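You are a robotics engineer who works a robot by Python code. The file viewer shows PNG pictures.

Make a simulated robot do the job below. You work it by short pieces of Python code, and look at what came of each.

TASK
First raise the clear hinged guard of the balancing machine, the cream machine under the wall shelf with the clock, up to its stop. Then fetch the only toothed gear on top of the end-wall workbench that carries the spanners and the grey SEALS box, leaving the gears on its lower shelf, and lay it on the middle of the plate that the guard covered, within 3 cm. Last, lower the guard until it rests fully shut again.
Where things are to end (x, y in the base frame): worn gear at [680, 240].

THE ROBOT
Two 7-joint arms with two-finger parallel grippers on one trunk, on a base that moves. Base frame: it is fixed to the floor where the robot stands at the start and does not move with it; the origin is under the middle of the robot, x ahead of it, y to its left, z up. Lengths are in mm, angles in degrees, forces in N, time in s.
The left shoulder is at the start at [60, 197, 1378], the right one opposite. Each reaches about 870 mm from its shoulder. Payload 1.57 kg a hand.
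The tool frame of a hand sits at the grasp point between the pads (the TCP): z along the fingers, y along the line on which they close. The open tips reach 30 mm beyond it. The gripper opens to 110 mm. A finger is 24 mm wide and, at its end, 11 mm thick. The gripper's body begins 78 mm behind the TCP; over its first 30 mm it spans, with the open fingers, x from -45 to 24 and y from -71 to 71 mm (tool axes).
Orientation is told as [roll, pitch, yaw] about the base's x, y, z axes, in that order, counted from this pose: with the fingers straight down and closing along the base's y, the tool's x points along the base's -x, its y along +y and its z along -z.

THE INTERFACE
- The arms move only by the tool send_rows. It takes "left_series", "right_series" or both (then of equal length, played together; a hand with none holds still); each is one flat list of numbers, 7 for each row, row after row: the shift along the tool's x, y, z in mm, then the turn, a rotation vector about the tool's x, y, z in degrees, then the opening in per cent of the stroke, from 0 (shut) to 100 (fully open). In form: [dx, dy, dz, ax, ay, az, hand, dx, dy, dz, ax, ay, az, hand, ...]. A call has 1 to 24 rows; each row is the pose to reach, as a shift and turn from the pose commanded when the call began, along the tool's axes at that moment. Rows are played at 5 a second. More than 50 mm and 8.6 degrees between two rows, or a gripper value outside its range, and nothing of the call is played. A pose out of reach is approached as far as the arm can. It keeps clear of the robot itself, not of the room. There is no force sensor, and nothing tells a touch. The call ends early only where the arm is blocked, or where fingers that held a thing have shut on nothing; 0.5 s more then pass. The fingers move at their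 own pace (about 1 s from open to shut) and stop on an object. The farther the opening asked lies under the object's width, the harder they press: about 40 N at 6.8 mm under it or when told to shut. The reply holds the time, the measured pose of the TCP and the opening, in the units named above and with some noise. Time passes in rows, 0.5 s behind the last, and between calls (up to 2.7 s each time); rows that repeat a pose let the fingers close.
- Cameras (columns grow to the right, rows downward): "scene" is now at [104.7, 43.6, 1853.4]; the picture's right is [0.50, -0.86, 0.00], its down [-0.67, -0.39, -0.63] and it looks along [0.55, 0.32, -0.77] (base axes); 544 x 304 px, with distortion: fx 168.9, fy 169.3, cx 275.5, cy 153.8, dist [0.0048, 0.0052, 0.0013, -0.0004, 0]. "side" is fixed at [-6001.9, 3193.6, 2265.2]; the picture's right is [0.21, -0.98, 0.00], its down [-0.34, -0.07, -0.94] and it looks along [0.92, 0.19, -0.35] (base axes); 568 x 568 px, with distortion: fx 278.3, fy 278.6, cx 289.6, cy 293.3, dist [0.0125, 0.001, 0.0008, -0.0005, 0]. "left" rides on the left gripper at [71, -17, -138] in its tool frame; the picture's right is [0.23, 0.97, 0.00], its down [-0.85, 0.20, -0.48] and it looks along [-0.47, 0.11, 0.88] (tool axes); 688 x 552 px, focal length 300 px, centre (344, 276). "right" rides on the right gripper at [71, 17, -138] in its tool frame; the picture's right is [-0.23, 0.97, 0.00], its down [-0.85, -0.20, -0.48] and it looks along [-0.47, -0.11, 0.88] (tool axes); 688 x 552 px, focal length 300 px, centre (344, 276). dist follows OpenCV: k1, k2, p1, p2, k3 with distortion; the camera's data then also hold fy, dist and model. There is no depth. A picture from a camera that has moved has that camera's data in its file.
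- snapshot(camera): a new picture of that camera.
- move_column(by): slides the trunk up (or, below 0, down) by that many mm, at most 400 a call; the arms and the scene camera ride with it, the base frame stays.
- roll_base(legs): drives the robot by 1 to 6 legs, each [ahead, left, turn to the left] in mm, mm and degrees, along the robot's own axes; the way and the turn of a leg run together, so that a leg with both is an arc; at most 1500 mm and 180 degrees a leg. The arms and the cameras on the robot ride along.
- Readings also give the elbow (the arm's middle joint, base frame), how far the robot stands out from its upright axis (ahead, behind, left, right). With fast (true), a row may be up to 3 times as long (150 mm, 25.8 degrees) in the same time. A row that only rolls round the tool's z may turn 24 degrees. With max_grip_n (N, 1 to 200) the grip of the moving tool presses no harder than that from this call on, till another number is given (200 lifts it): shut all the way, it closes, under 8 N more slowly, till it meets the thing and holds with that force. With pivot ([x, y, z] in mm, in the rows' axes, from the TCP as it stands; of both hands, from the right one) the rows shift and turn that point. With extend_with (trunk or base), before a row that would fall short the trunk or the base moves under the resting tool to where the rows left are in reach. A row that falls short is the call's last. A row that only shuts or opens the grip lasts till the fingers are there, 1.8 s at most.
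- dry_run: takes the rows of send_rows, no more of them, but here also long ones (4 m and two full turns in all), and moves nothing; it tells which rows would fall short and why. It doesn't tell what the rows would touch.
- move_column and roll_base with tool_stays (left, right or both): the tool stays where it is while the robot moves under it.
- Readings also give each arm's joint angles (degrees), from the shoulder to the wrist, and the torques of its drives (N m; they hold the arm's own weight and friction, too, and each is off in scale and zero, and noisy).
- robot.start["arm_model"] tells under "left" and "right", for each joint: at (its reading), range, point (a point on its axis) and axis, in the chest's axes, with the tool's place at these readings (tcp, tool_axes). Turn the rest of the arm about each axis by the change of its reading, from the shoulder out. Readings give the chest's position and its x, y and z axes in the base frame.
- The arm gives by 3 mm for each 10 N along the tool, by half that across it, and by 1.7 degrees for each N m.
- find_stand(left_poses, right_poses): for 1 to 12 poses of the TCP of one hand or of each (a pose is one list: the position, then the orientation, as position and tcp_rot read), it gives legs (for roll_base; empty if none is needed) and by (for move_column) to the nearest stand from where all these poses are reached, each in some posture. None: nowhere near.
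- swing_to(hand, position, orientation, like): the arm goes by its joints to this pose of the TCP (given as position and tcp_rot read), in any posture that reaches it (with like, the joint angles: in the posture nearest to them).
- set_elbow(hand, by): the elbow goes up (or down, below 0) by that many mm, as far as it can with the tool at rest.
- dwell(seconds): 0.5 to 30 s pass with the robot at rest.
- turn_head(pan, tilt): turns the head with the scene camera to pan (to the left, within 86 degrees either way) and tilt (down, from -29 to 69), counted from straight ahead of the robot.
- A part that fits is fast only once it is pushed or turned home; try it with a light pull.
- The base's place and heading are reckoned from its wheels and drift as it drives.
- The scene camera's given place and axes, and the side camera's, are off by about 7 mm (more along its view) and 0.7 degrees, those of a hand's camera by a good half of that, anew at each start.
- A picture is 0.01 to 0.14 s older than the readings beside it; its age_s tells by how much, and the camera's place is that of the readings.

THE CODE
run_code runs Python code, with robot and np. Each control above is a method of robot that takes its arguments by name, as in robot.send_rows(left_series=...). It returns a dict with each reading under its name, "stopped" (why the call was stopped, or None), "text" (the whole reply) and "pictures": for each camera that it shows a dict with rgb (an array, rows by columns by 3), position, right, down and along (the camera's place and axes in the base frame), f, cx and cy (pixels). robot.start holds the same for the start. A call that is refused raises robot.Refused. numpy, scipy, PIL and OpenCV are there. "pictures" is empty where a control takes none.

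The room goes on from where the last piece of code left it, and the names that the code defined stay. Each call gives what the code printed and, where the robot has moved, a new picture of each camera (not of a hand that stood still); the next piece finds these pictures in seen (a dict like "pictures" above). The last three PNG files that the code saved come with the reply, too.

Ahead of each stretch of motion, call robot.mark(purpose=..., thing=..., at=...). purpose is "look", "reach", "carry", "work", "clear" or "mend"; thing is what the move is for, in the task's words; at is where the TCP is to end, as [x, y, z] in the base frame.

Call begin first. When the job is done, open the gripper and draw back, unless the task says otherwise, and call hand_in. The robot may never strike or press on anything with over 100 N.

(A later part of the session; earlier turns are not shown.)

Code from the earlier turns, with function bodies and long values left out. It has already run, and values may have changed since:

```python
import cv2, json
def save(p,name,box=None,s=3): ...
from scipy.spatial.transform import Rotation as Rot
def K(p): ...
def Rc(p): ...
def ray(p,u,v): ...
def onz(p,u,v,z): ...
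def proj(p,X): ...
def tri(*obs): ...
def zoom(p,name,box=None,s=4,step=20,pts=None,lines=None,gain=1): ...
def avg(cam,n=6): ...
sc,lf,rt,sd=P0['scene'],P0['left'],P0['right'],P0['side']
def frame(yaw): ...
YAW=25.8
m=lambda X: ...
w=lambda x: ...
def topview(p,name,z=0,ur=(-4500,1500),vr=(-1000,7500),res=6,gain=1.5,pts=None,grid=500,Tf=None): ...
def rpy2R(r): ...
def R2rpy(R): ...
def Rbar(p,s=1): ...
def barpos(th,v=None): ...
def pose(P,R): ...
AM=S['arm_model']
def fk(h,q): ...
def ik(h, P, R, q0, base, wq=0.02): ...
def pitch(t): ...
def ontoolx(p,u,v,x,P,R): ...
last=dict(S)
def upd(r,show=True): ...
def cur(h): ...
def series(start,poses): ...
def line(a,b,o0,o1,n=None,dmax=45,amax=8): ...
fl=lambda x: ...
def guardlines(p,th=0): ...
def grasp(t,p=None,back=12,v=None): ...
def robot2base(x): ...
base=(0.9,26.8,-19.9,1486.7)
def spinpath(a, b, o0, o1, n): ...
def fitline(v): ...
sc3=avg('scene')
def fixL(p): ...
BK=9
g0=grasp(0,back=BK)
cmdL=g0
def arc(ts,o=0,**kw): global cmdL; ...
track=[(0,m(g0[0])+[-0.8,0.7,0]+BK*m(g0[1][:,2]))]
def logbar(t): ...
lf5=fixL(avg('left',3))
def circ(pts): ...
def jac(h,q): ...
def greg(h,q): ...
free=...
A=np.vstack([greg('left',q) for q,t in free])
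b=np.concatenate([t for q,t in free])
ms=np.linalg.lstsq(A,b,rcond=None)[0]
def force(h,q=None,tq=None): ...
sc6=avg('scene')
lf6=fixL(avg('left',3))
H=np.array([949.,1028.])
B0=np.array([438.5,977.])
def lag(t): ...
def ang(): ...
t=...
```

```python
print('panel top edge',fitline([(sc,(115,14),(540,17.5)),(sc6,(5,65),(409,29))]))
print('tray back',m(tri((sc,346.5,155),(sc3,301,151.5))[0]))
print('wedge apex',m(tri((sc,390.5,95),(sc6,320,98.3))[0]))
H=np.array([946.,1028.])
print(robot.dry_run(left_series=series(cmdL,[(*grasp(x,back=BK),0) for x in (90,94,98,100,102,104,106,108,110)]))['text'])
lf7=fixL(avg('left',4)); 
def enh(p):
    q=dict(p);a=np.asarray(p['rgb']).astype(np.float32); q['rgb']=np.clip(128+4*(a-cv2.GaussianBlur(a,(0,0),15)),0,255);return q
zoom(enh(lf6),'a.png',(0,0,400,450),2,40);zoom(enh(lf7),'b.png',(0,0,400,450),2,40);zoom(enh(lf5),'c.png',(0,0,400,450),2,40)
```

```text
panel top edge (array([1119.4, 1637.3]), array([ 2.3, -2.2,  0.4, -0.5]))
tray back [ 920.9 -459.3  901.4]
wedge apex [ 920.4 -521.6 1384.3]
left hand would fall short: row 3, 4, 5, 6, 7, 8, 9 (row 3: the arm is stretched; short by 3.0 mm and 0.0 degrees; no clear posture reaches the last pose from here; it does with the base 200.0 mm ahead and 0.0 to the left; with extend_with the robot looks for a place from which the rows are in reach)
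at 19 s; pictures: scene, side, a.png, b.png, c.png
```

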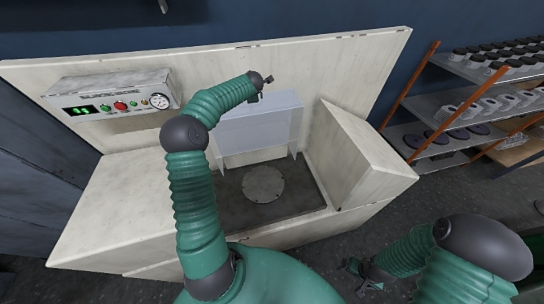

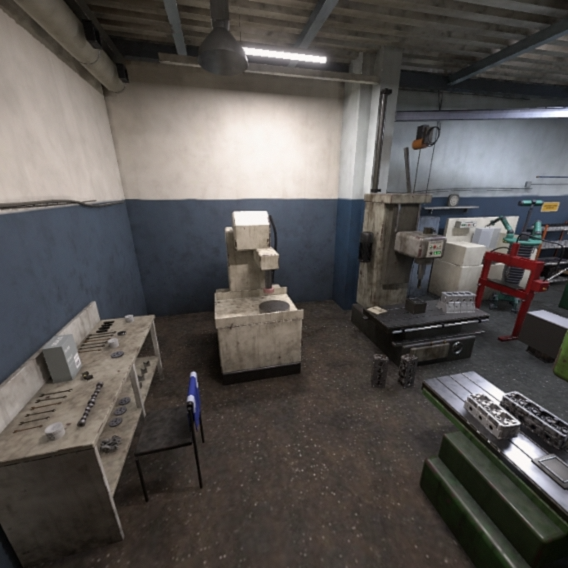

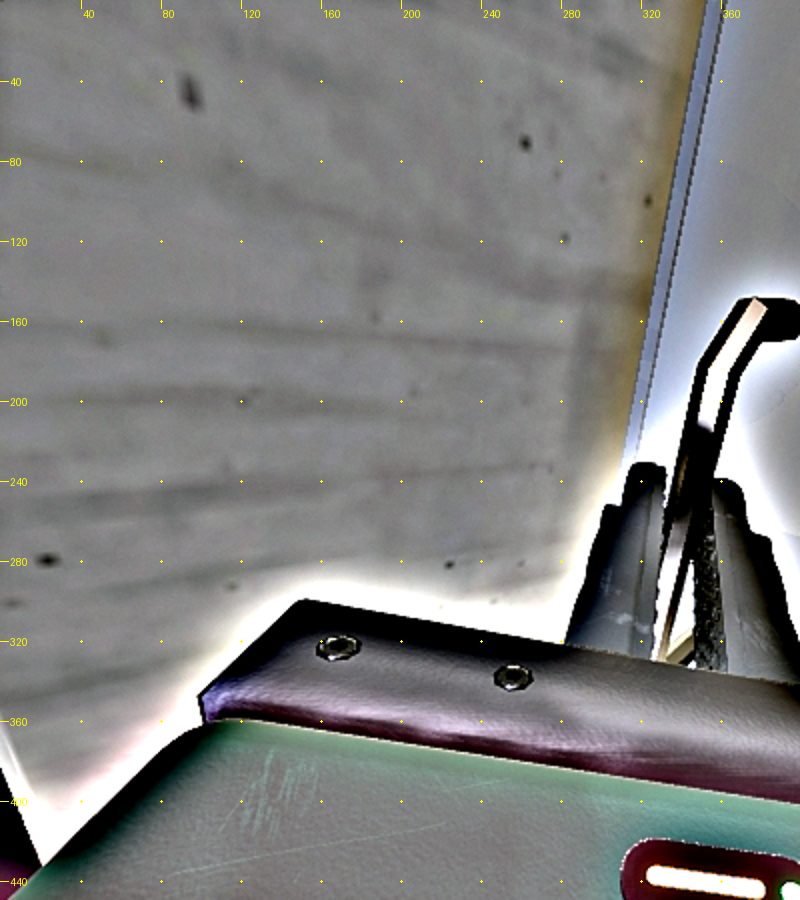

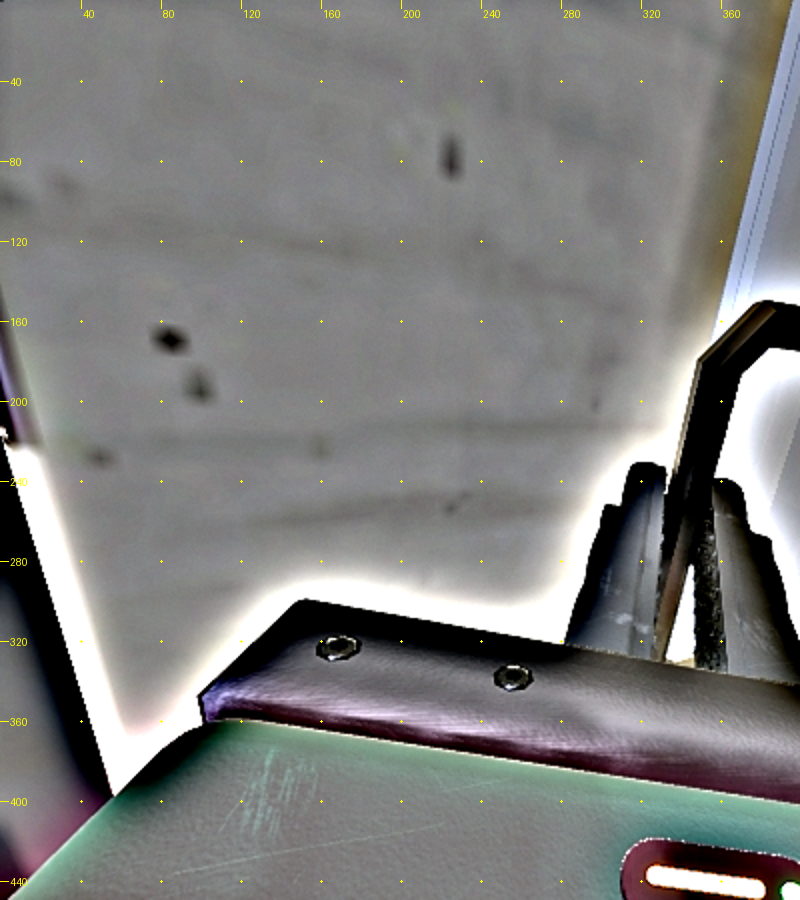

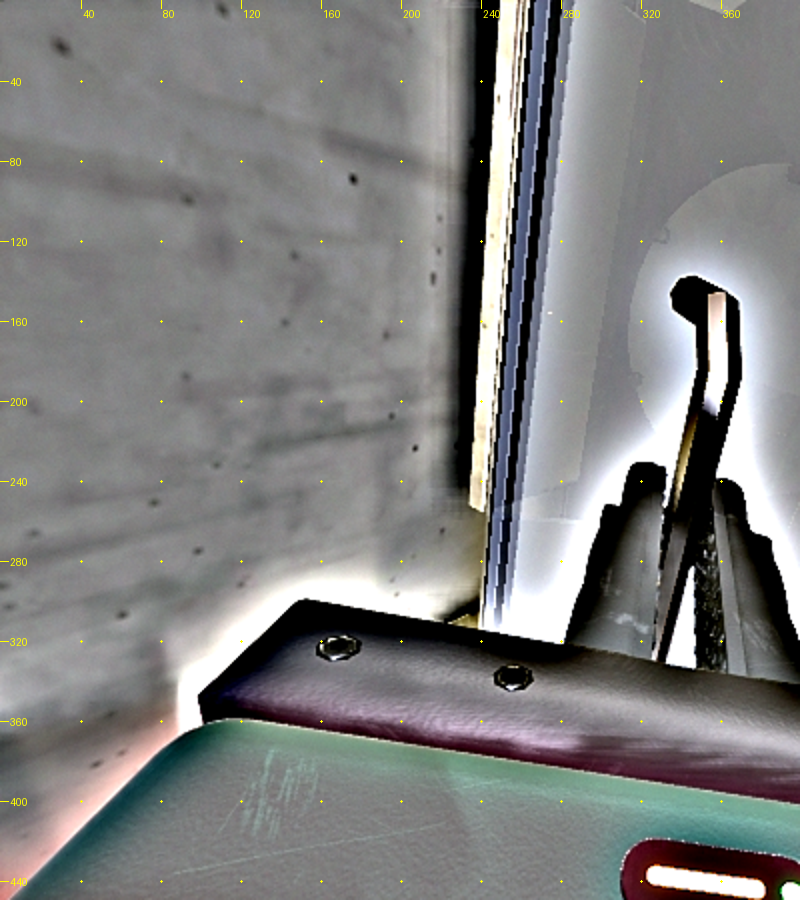

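```python
for a_,b_ in [((lf6,262,71),(lf7,225,78)),((lf6,95,46),(lf7,225,78)),((lf6,262,71),(lf5,30,22)),((lf6,262,71),(lf5,176,89)),((lf6,323,100),(lf5,176,89)),((lf6,23,279),(lf7,84,169)),((lf6,187,158),(lf7,297,201)),((lf6,51,168),(lf7,160,223))]:
    X,e=tri(a_,b_);print(a_[1:],b_[1:],m(X),round(e[0],1))
def pitch(t): return float(np.interp(t,[0,25,45,70,86,94,100],[42,60,58,40,35.7,30,27]))
print(robot.dry_run(left_series=series(cmdL,[(*grasp(x,back=BK),0) for x in (90,94,96,98,100,102,104)]))['text'])
```

```text
(262, 71) (225, 78) [ 190.  -143.7 1807.4] 9.2
(95, 46) (225, 78) [1007.2 -155.8 1547.7] 1.2
(262, 71) (30, 22) [1532.8 -185.1 1121.3] 15.6
(262, 71) (176, 89) [-268.7 -154.3 2001. ] 52.4
(323, 100) (176, 89) [1729.  -134.4  704.2] 60.5
(23, 279) (84, 169) [ 538.9 -206.6 1604. ] 23.4
(187, 158) (297, 201) [1007.9  -68.5 1473.9] 1.2
(51, 168) (160, 223) [1009.7  -46.8 1592.5] 0.7
left hand would fall short: row 6, 7 (row 6: the arm is stretched; short by 17.0 mm and 0.0 degrees; no clear posture reaches the last pose from here; it does with the base 100.0 mm ahead and 0.0 to the left; with extend_with the robot looks for a place from which the rows are in reach)
at 19 s; pictures: scene, side
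```

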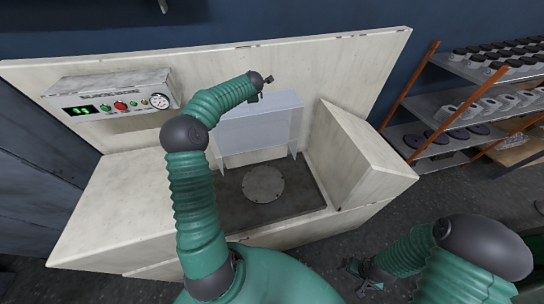

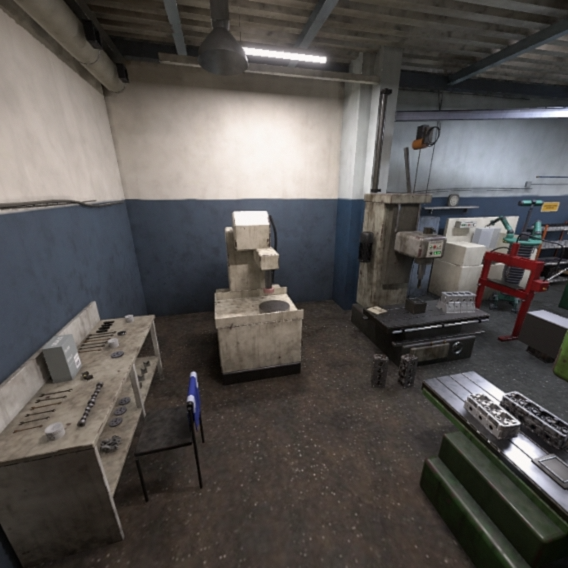

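```python
robot.mark(purpose='work',thing='clear hinged guard',at=fl(grasp(95)[0]))
t=86.3
for tn in (89.3,92,94.5,97):
    r=arc([(t+tn)/2,tn]); t=tn
    F=force('left'); print('>>> cmd',t,'actual',round(ang(),1),'F',F)
    if r['stopped'] or lag(t)<-8 or F[0]>15: break
```

```text
stopped: None t 19.5 base [-4.8, 26.0, -20.1] out [705.0, 315.0, 565.0, 308.0] trunk [-983.0, 7.0]
  left m [ 857.3  -83.5 1534.6] [-55.0, -0.2, 116.3] open 12.1 q [46.3, 42.7, 42.8, 68.0, 103.0, -43.7, -24.6] tq [2.94, -32.18, 6.62, -21.75, -6.33, 9.09, 0.03]
  right m [  78.9 -345.5 1110. ] [0.2, -0.1, -19.8] open 110.2 q [-0.4, 49.0, -1.2, 137.1, -7.7, -6.1, 7.3] tq [0.05, -10.51, -1.26, -0.6, 0.05, -0.05, 0.04]
err [-23.9   2.5  -5.2] radial -2.5 tang -24.4 rot [-1.7 -0.5 -0.1]
>>> cmd 89.3 actual 86.5 F [37.9 -9.5 21.3]
at 20 s; pictures: scene, right, left, side
```

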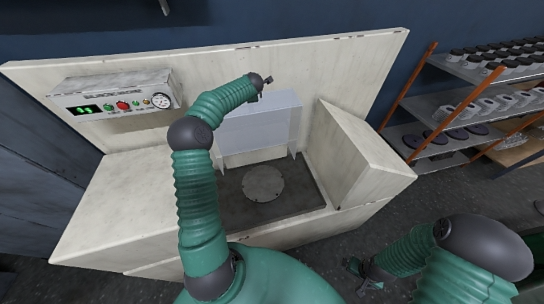

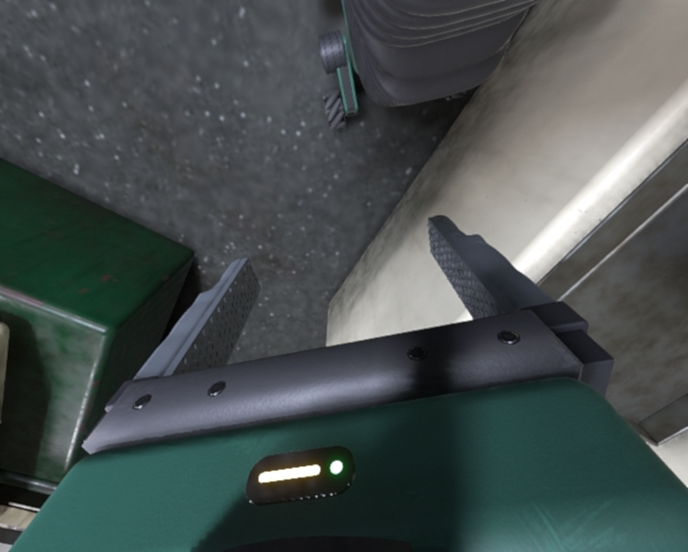

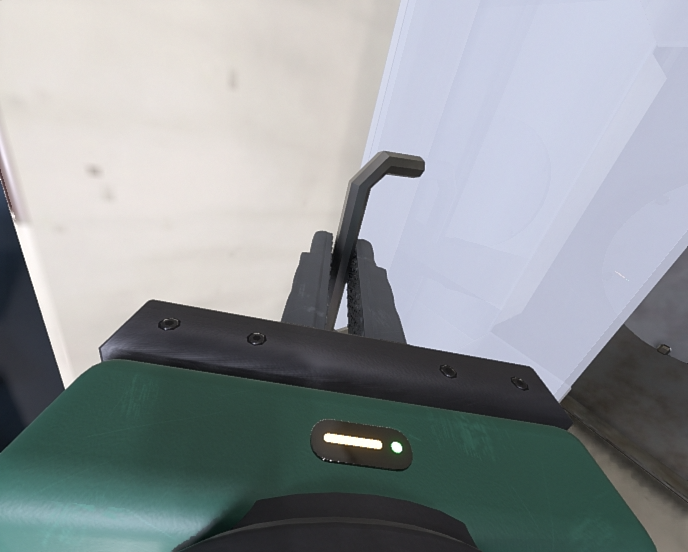

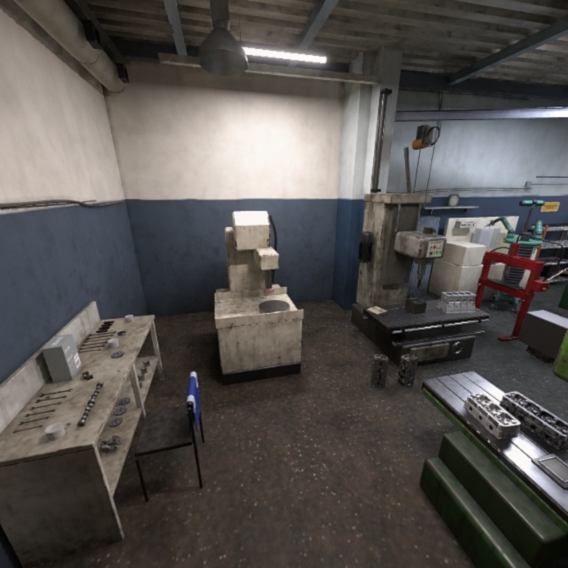

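```python
robot.mark(purpose='clear',thing='handle of the clear hinged guard',at=fl(grasp(86.3,back=80)[0]))
g=grasp(86.5,back=BK); g=(g[0]+[0,0,-1.5],g[1])
r=upd(robot.send_rows(left_series=series(cmdL,[(*g,0),(*g,30)]))); cmdL=g
print(m(g[0]),force('left'))
lf8=fixL(avg('left',3)); zoom(lf8,'a.png',(200,40,480,380),3,20,lines=[proj(lf8,[w(barpos(86.3,-130)),w(barpos(86.3,-40))])])
```

```text
stopped: None t 21.2 base [-4.3, 26.3, -20.1] out [708.0, 313.0, 568.0, 308.0] trunk [-983.0, 7.0]
  left m [ 856.3  -83.4 1533.8] [-54.5, 0.4, 115.9] open 33.1 q [48.0, 39.2, 43.5, 73.0, 103.3, -42.6, -22.3] tq [-0.71, -16.96, 4.97, -6.46, -0.67, 0.58, 0.01]
  right m [  88.4 -346.3 1108.6] [0.0, 0.2, -19.6] open 110.2 q [-0.4, 49.0, -1.3, 137.5, -7.7, -6.6, 7.3] tq [0.12, -10.56, -1.11, -0.34, 0.02, -0.05, 0.0]
[ 856.8  -86.  1535.1] [-2.1 -1.  -1.9]
at 21 s; pictures: scene, right, left, side, a.png
```

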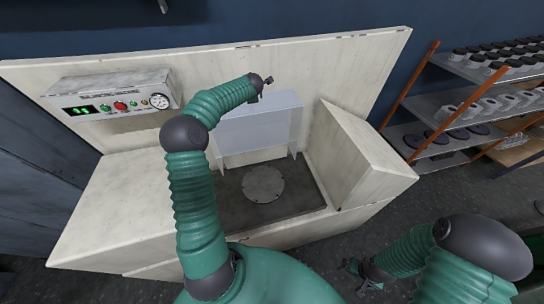

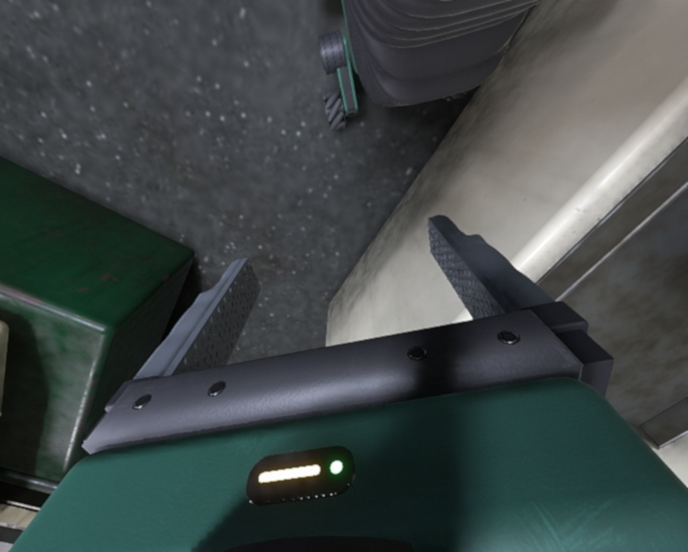

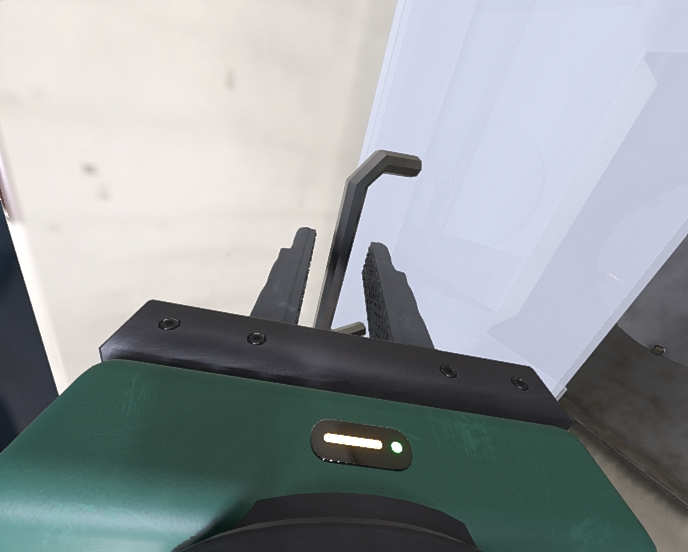

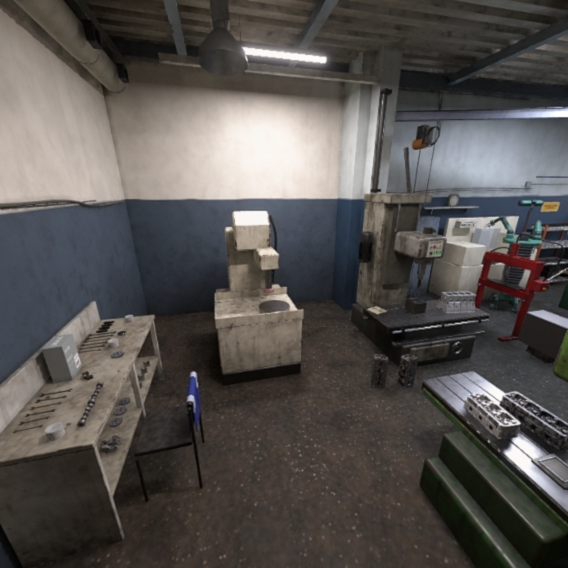

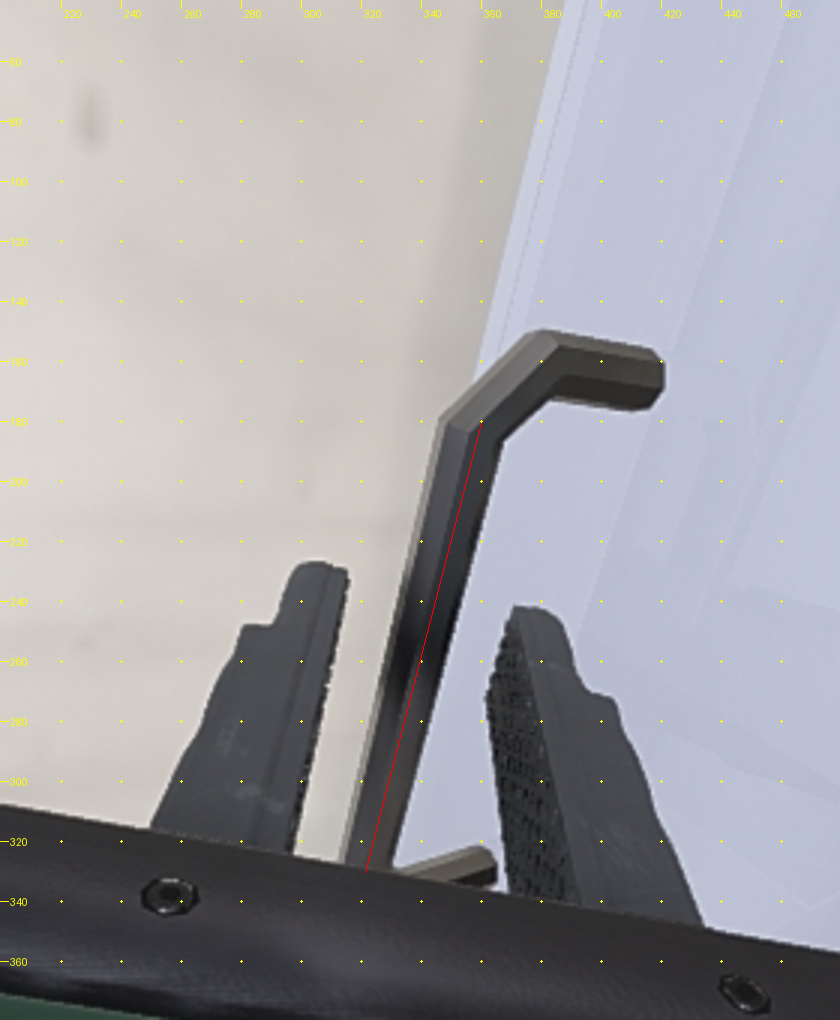

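```python
from scipy.interpolate import PchipInterpolator
print('gear',m(onz(sd,110.3,355.5,860)),m(onz(sd,123,352,860)))
Rz=lambda a:Rot.from_euler('z',a,degrees=True).as_matrix()
hd=last['robot x, y, heading'][2]
end=m(robot2base([315,140,1108]));print(end)
g=cmdL; g1=(g[0]-22*g[1][:,2],g[1]); g2=(g[0]-55*g[1][:,2],g[1])
W=np.array([list(m(g2[0]))+[35.3,0],[700,-86,1545,46,12],[560,-90,1410,68,55],[440,-98,1255,85,98],list(end)+[90,135.8]])
s=np.r_[0,np.cumsum(np.linalg.norm(np.diff(W[:,:3],axis=0),axis=1))]
f=PchipInterpolator(s/s[-1],W)
pl=[(*g1,30),(*g2,30)]+[(w(x[:3]),Rbar(x[3],-1)@Rz(x[4]),30) for x in f(np.arange(1,22)/21)]
print(R2rpy(pl[-1][1]),hd)
def chk(start,pl):
    ps=[start]+pl; print('max step',max(np.linalg.norm(b[0]-a[0]) for a,b in zip(ps,ps[1:])),max(np.degrees(Rot.from_matrix(a[1].T@b[1]).magnitude()) for a,b in zip(ps,ps[1:])),len(pl))
chk(cmdL,pl)
q=np.array(last['left_joint angles'])
for p,R,o in pl[::2]:
    q,e,pts=ik('left',p,R,q,base); print(m(p),'el',m(pts[3]),'wr',m(pts[5]),q,round(e,1))
print(robot.dry_run(left_series=series(cmdL,pl))['text'])
```

```text
gear [-1519.4  6533.    860. ] [-1483.9  6440.3   860. ]
[ 327.3 -103.2 1108. ]
[  0.  -0. -20.] -20.1
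max step 35.17459771387645 8.99744013921686 23
[ 838.8  -86.  1547.9] el [ 397.3  105.1 1723.5] wr [ 640.6  -86.1 1688.5] [ 48.5  36.4  44.1  75.9 104.  -43.4 -21.5] 0.0
[ 777.1  -86.  1564.4] el [ 351.5  114.2 1757. ] wr [ 586.2  -86.1 1714.7] [ 53.3  26.1  48.3  86.9 111.1 -44.8 -23.4] 0.0
[ 713.4  -86.  1549.4] el [ 312.5  119.  1776.6] wr [ 539.9  -86.1 1719.6] [ 59.1  18.4  54.   96.6 121.1 -45.9 -32.6] 0.0
[ 659.9  -86.4 1521.8] el [ 287.9  120.4 1785.7] wr [ 508.7  -86.5 1712. ] [ 64.7  13.8  59.9 103.6 130.5 -46.8 -46. ] 0.0
[ 612.6  -87.8 1473.5] el [ 285.7  124.3 1786.3] wr [ 488.6  -87.9 1682.5] [ 68.5  13.8  65.2 110.8 134.9 -47.  -60. ] 0.0
[ 568.5  -89.6 1419.7] el [ 301.8  131.5 1780.6] wr [ 472.4  -89.7 1642.9] [ 69.1  17.5  68.4 117.5 134.4 -46.7 -70.9] 0.0
[ 526.2  -91.9 1369.7] el [ 327.6  137.2 1769.3] wr [ 456.7  -92.  1602.5] [ 67.   23.   69.1 123.2 131.5 -46.3 -78.8] 0.0
[ 486.5  -94.8 1317.3] el [ 364.1  137.1 1748.5] wr [ 443.4  -94.9 1556.4] [ 62.3  30.6  66.6 127.6 126.1 -45.2 -85. ] 0.0
[ 447.2  -97.6 1264.4] el [ 399.3  125.5 1722.1] wr [ 423.7  -97.7 1506.3] [ 56.   38.2  61.6 131.8 117.6 -42.4 -88.3] 0.0
[ 407.2  -99.7 1212.3] el [ 429.   100.3 1691.3] wr [ 395.   -99.8 1455. ] [ 48.1  45.6  55.  135.5 104.6 -39.2 -86.7] 0.0
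[ 367.2 -101.6 1160.2] el [ 455.9   67.7 1647.7] wr [ 363.6 -101.7 1403.2] [ 40.3  55.   48.6 137.2  88.5 -38.4 -82.7] 0.0
[ 327.3 -103.2 1108. ] el [ 474.2   31.5 1590.2] wr [ 327.2 -103.3 1351. ] [ 33.1  66.3  43.4 136.8  71.8 -41.4 -78.6] 0.0
every row is in reach
at 21 s; pictures: scene, side
```

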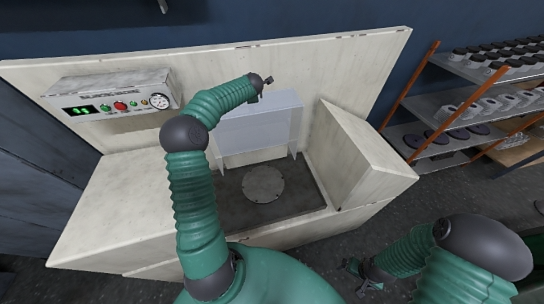

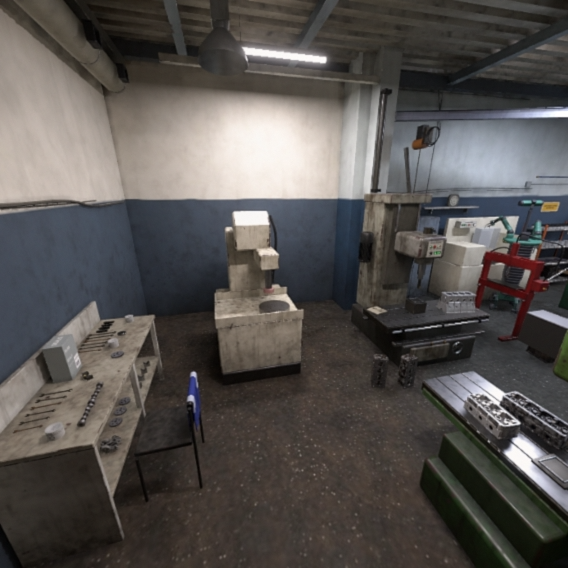

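```python
W[:,4]=[0,20,61,100,135.8]; f=PchipInterpolator(s/s[-1],W)
pl=[(*g1,30),(*g2,30)]+[(w(x[:3]),Rbar(x[3],-1)@Rz(x[4]),30) for x in f(np.arange(1,21)/20)]
chk(cmdL,pl)
robot.mark(purpose='clear',thing='clear hinged guard',at=fl(pl[-1][0]))
r=upd(robot.send_rows(left_series=series(cmdL,pl))); cmdL=pl[-1][:2]; retract=pl
sc7=avg('scene');lf9=fixL(avg('left',3));rt9=avg('right',3)
topview(rt9,'a.png',ur=(-1500,600),vr=(-1500,1000),res=3,gain=1.5,grid=250)
topview(sc,'b.png',ur=(-1500,1200),vr=(-1500,2500),res=4,gain=2,grid=500)
zoom(sc7,'c.png',None,3,20,lines=guardlines(sc7,86.3))
```

```text
max step 36.77501361776459 8.563259254850305 22
stopped: None t 26.2 base [-4.3, 26.2, -20.1] out [395.0, 313.0, 396.0, 308.0] trunk [-983.0, 7.0]
  left m [ 325.3 -101.5 1110.1] [0.0, -0.1, -20.2] open 33.1 q [30.3, 62.8, 41.0, 138.1, 71.4, -38.0, -76.0] tq [-0.01, -12.38, 6.0, 0.86, 0.01, 0.19, 0.03]
  right m [  86.6 -345.8 1109.1] [0.0, 0.2, -19.6] open 110.2 q [-0.4, 48.9, -1.2, 137.5, -7.8, -6.4, 7.3] tq [0.53, -10.28, -0.54, -0.5, -0.07, -0.12, -0.02]
at 26 s; pictures: scene, left, side, a.png, b.png, c.png
```

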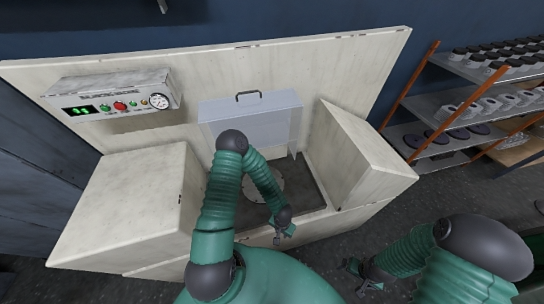

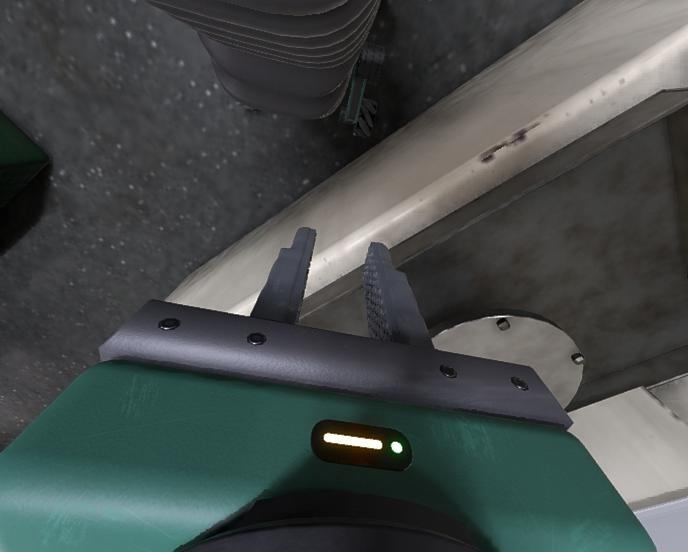

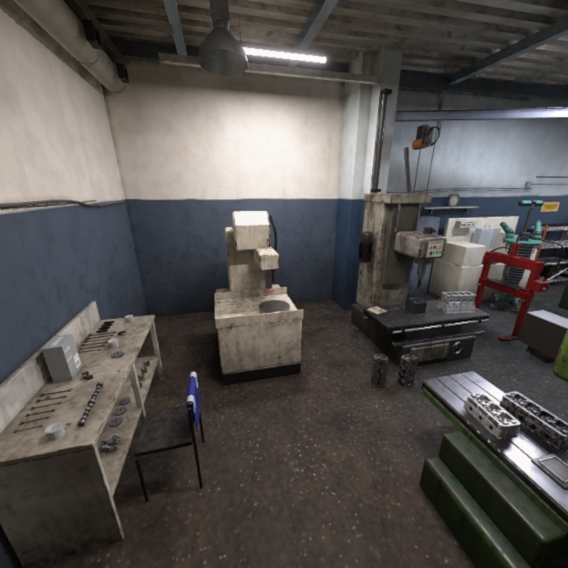

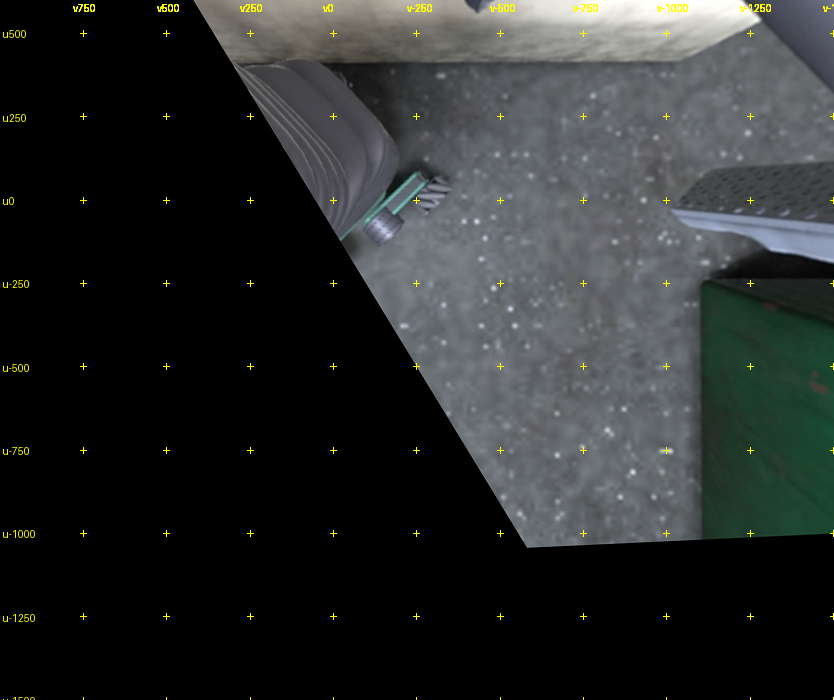

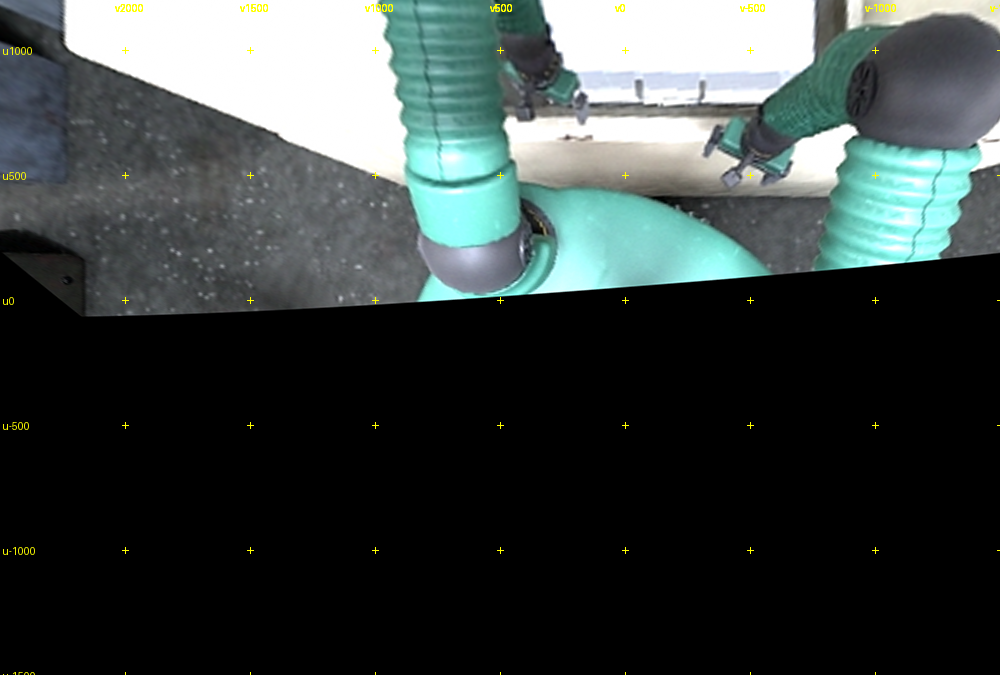

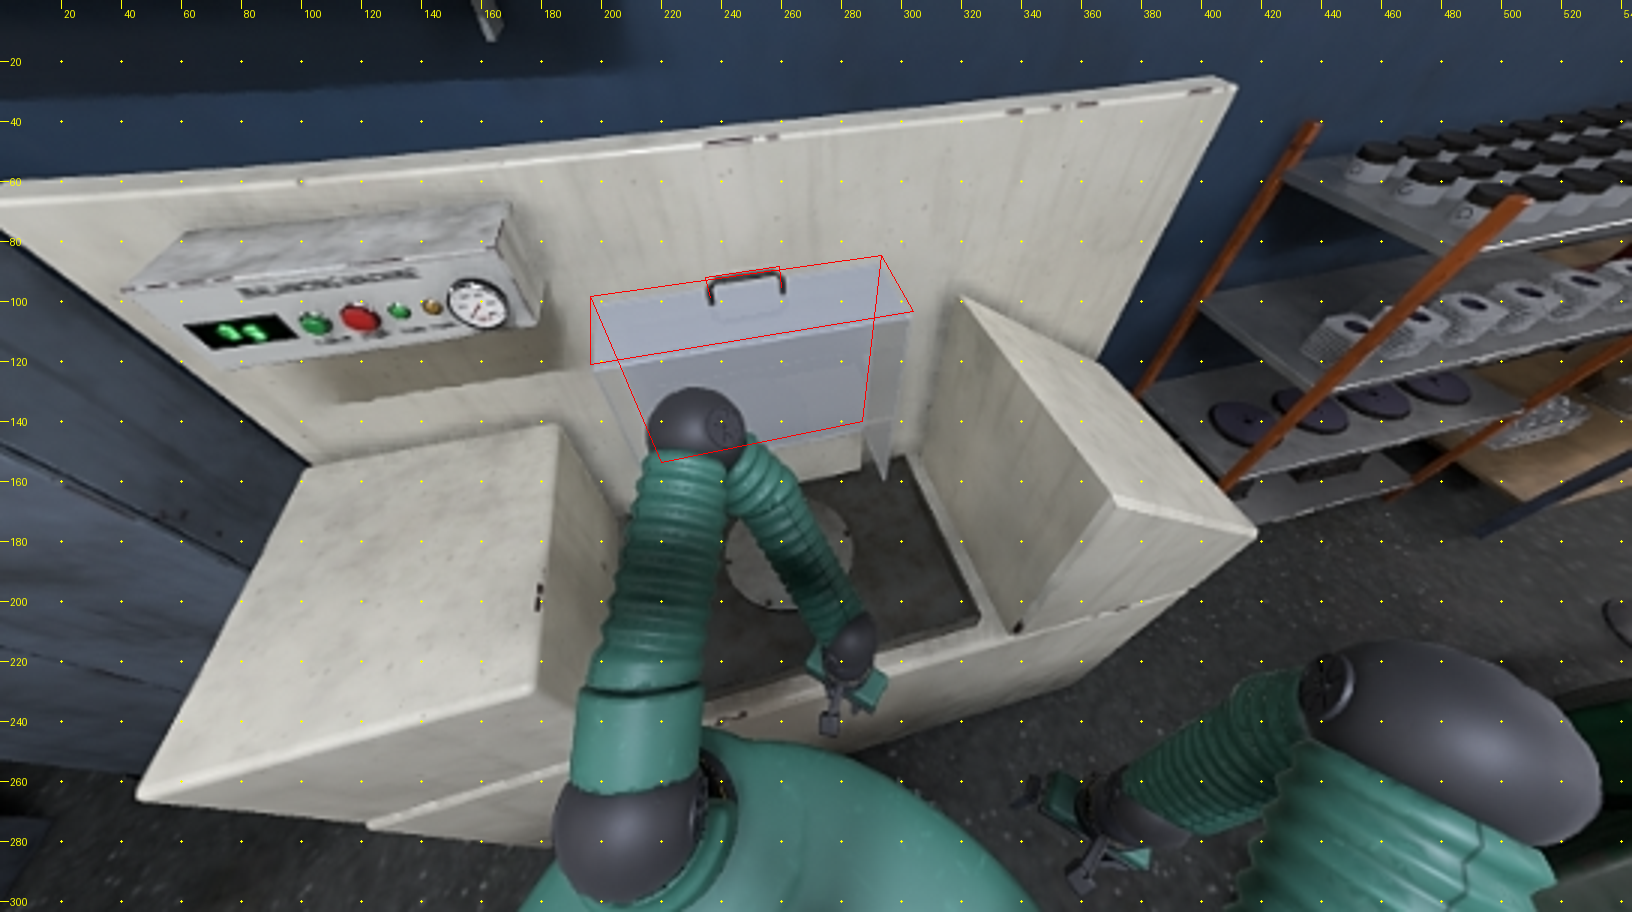

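```python
for a_,b_ in [((lf9,503,323),(sc6,256,200)),((lf9,577,358),(sc6,242.3,186.3))]:
    X,e=tri(a_,b_);print(m(X),e)
print('bolt',m(tri((lf6,628,292),(lf9,503,323))[0]),tri((lf6,628,292),(lf9,503,323))[1],m(tri((lf6,628,292),(lf9,577,358))[0]),tri((lf6,628,292),(lf9,577,358))[1])
def bpose():
    x,y,h=last['robot x, y, heading']; q=m([x,y,0]); return np.array([q[0],q[1],h-YAW])
def legto(p,u,v,turn=0):
    d=Rz(-p[2])@np.array([u-p[0],v-p[1],0]); return [float(d[0]),float(d[1]),float(turn)]
stand0=bpose(); print(stand0)
GEAR=np.array([-1500,6490,860.])
robot.mark(purpose='reach',thing='toothed gear on the workbench',at=fl(w(GEAR)))
r=upd(robot.roll_base(legs=[legto(stand0,-220,-20),[0,-180,-130]])); print(bpose())
r=upd(robot.turn_head(pan=-20,tilt=30),False)
sc8=avg('scene'); zoom(sc8,'a.png',None,3,20,gain=1.4); topview(sc8,'b.png',ur=(-5000,1000),vr=(-2500,4500),res=6,gain=1.8)
```

```text
[590.4 -17.4 927.8] [3.2030831434718388, 3.2030831434718916]
[715.1  53.5 923.7] [2.3115488363147385, 2.3115488363147803]
bolt [599.  -11.1 918.7] [1.9527839188171854, 1.952783918817198] [ 598.4   -0.6 1003.8] [26.645626417517455, 26.645626417517448]
[  7.5  25.5 -45.9]
stopped: None t 33.2 base [-337.0, -122.8, -150.0] out [394.0, 329.0, 396.0, 288.0] trunk [-983.0, 7.0]
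  left m [-657.2 -128.1 1109.9] [-0.1, -0.1, -150.5] open 33.1 q [30.5, 62.8, 41.0, 138.1, 71.0, -38.0, -75.7] tq [-0.14, -11.95, 5.57, 0.69, -0.11, 0.1, -0.01]
  right m [-688.2  211.4 1108.5] [0.0, 0.1, -150.1] open 110.2 q [-0.3, 48.9, -1.2, 137.5, -7.8, -6.5, 7.3] tq [-0.3, -10.4, -0.62, -1.07, 0.01, -0.01, 0.06]
[-356.9   36.1 -175.8]
at 35 s; pictures: scene, right, left, side, a.png, b.png
```

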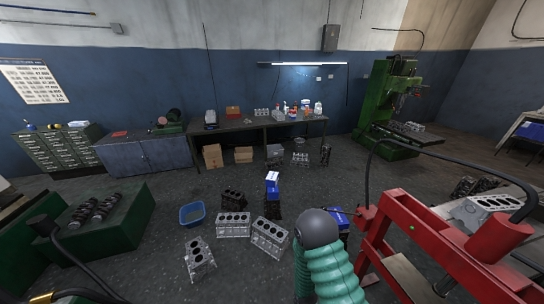

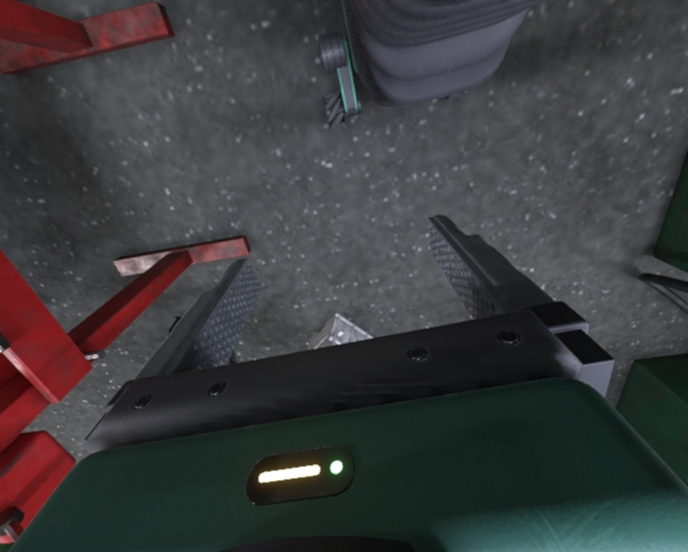

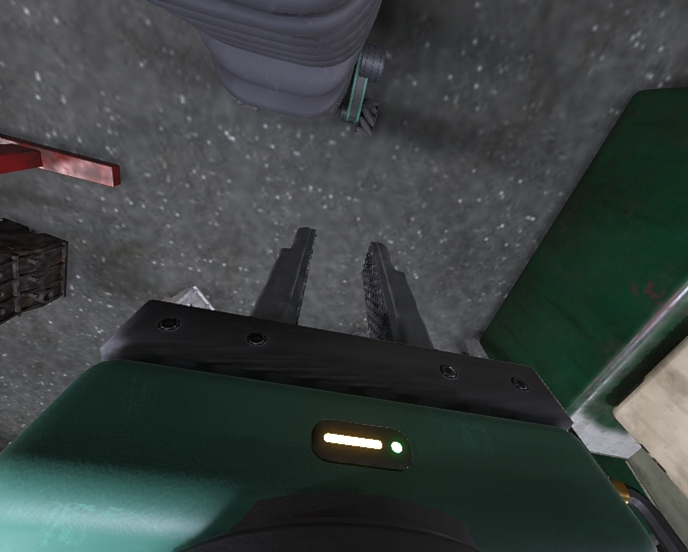

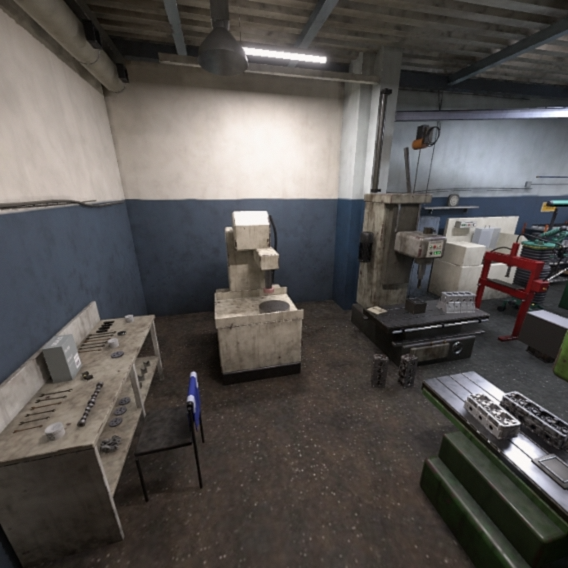

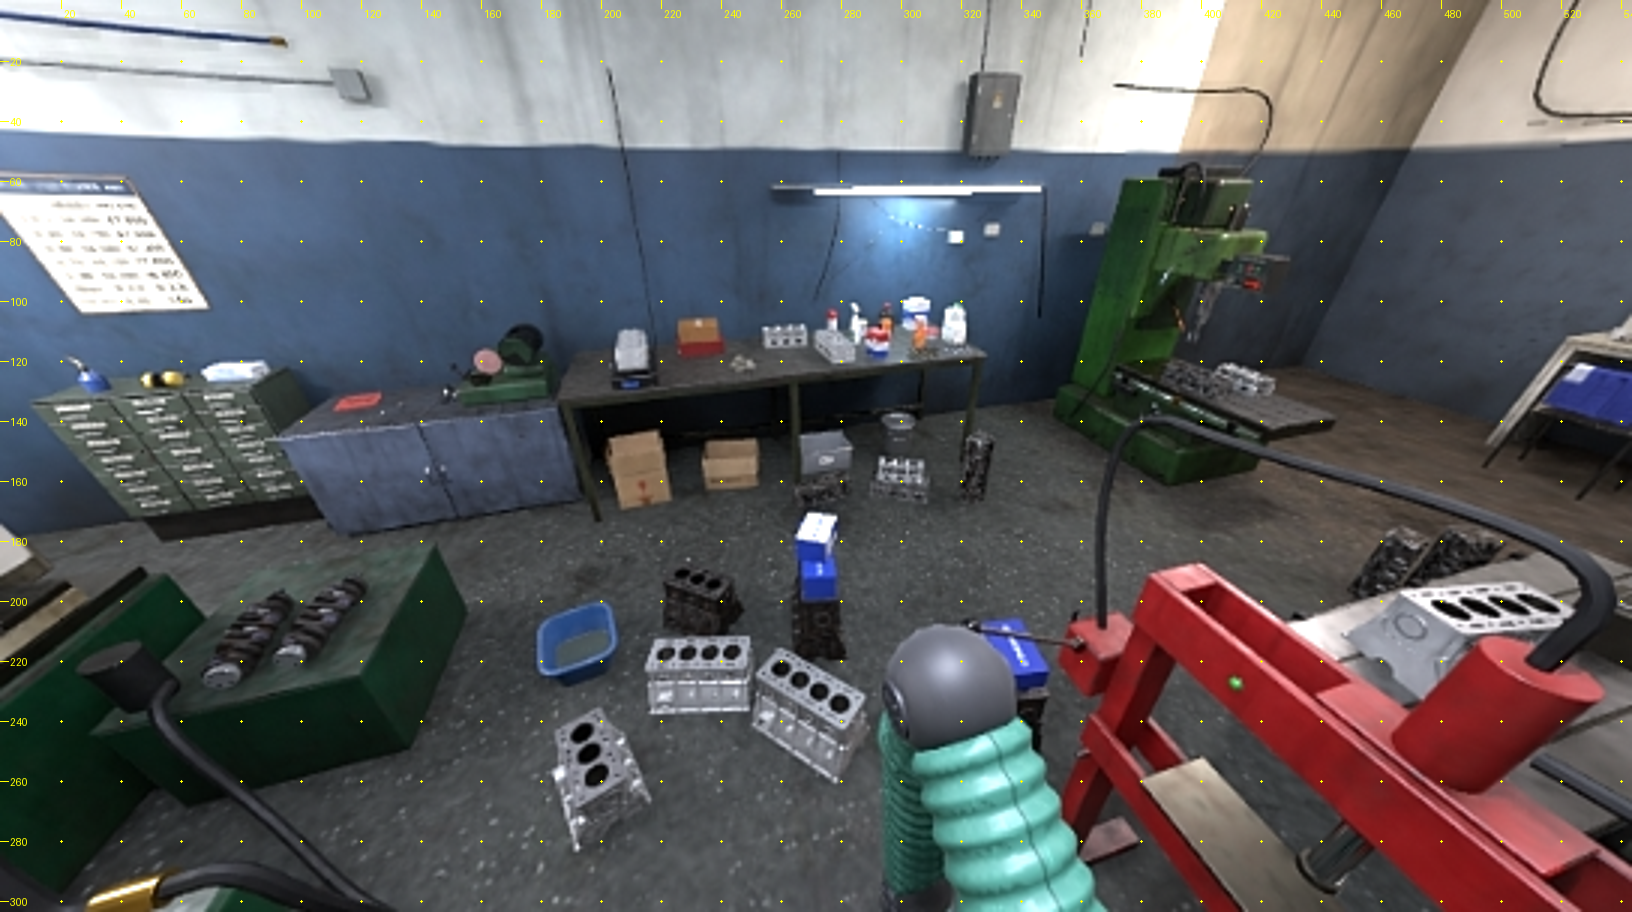

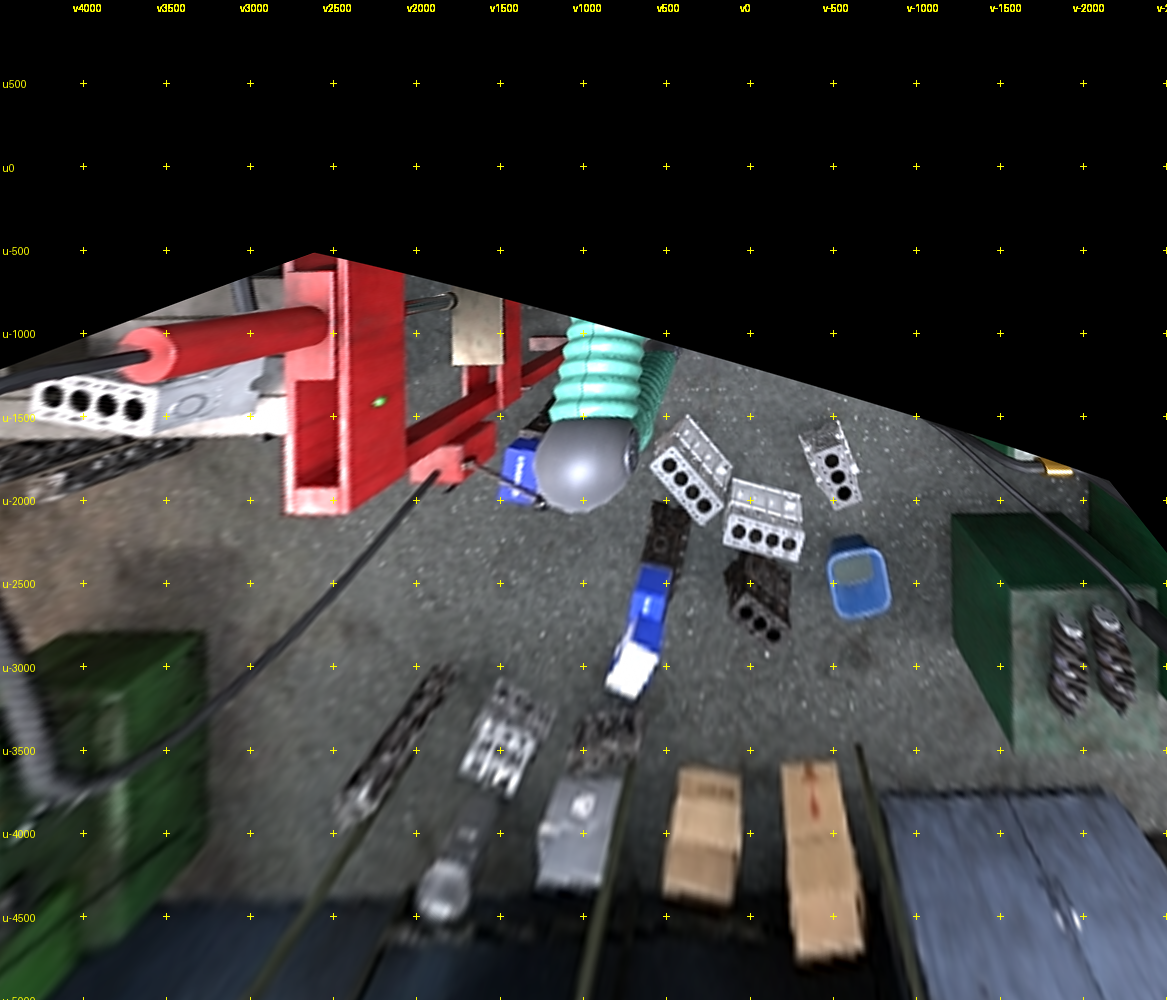

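```python
lf10=fixL(avg('left',3));rt10=avg('right',3)
robot.mark(purpose='look',thing='way to the workbench',at=fl(last['left_position']))
r=upd(robot.turn_head(pan=-86,tilt=48),False)
sc9=avg('scene'); zoom(sc9,'a.png',None,3,20,gain=1.5); topview(sc9,'b.png',ur=(-3000,1500),vr=(-500,4500),res=4,gain=1.8,grid=250)
topview(rt10,'c.png',ur=(-2500,600),vr=(-1500,2000),res=3,gain=1.5,grid=250)
```

```text
at 37 s; pictures: scene, side, a.png, b.png, c.png
```

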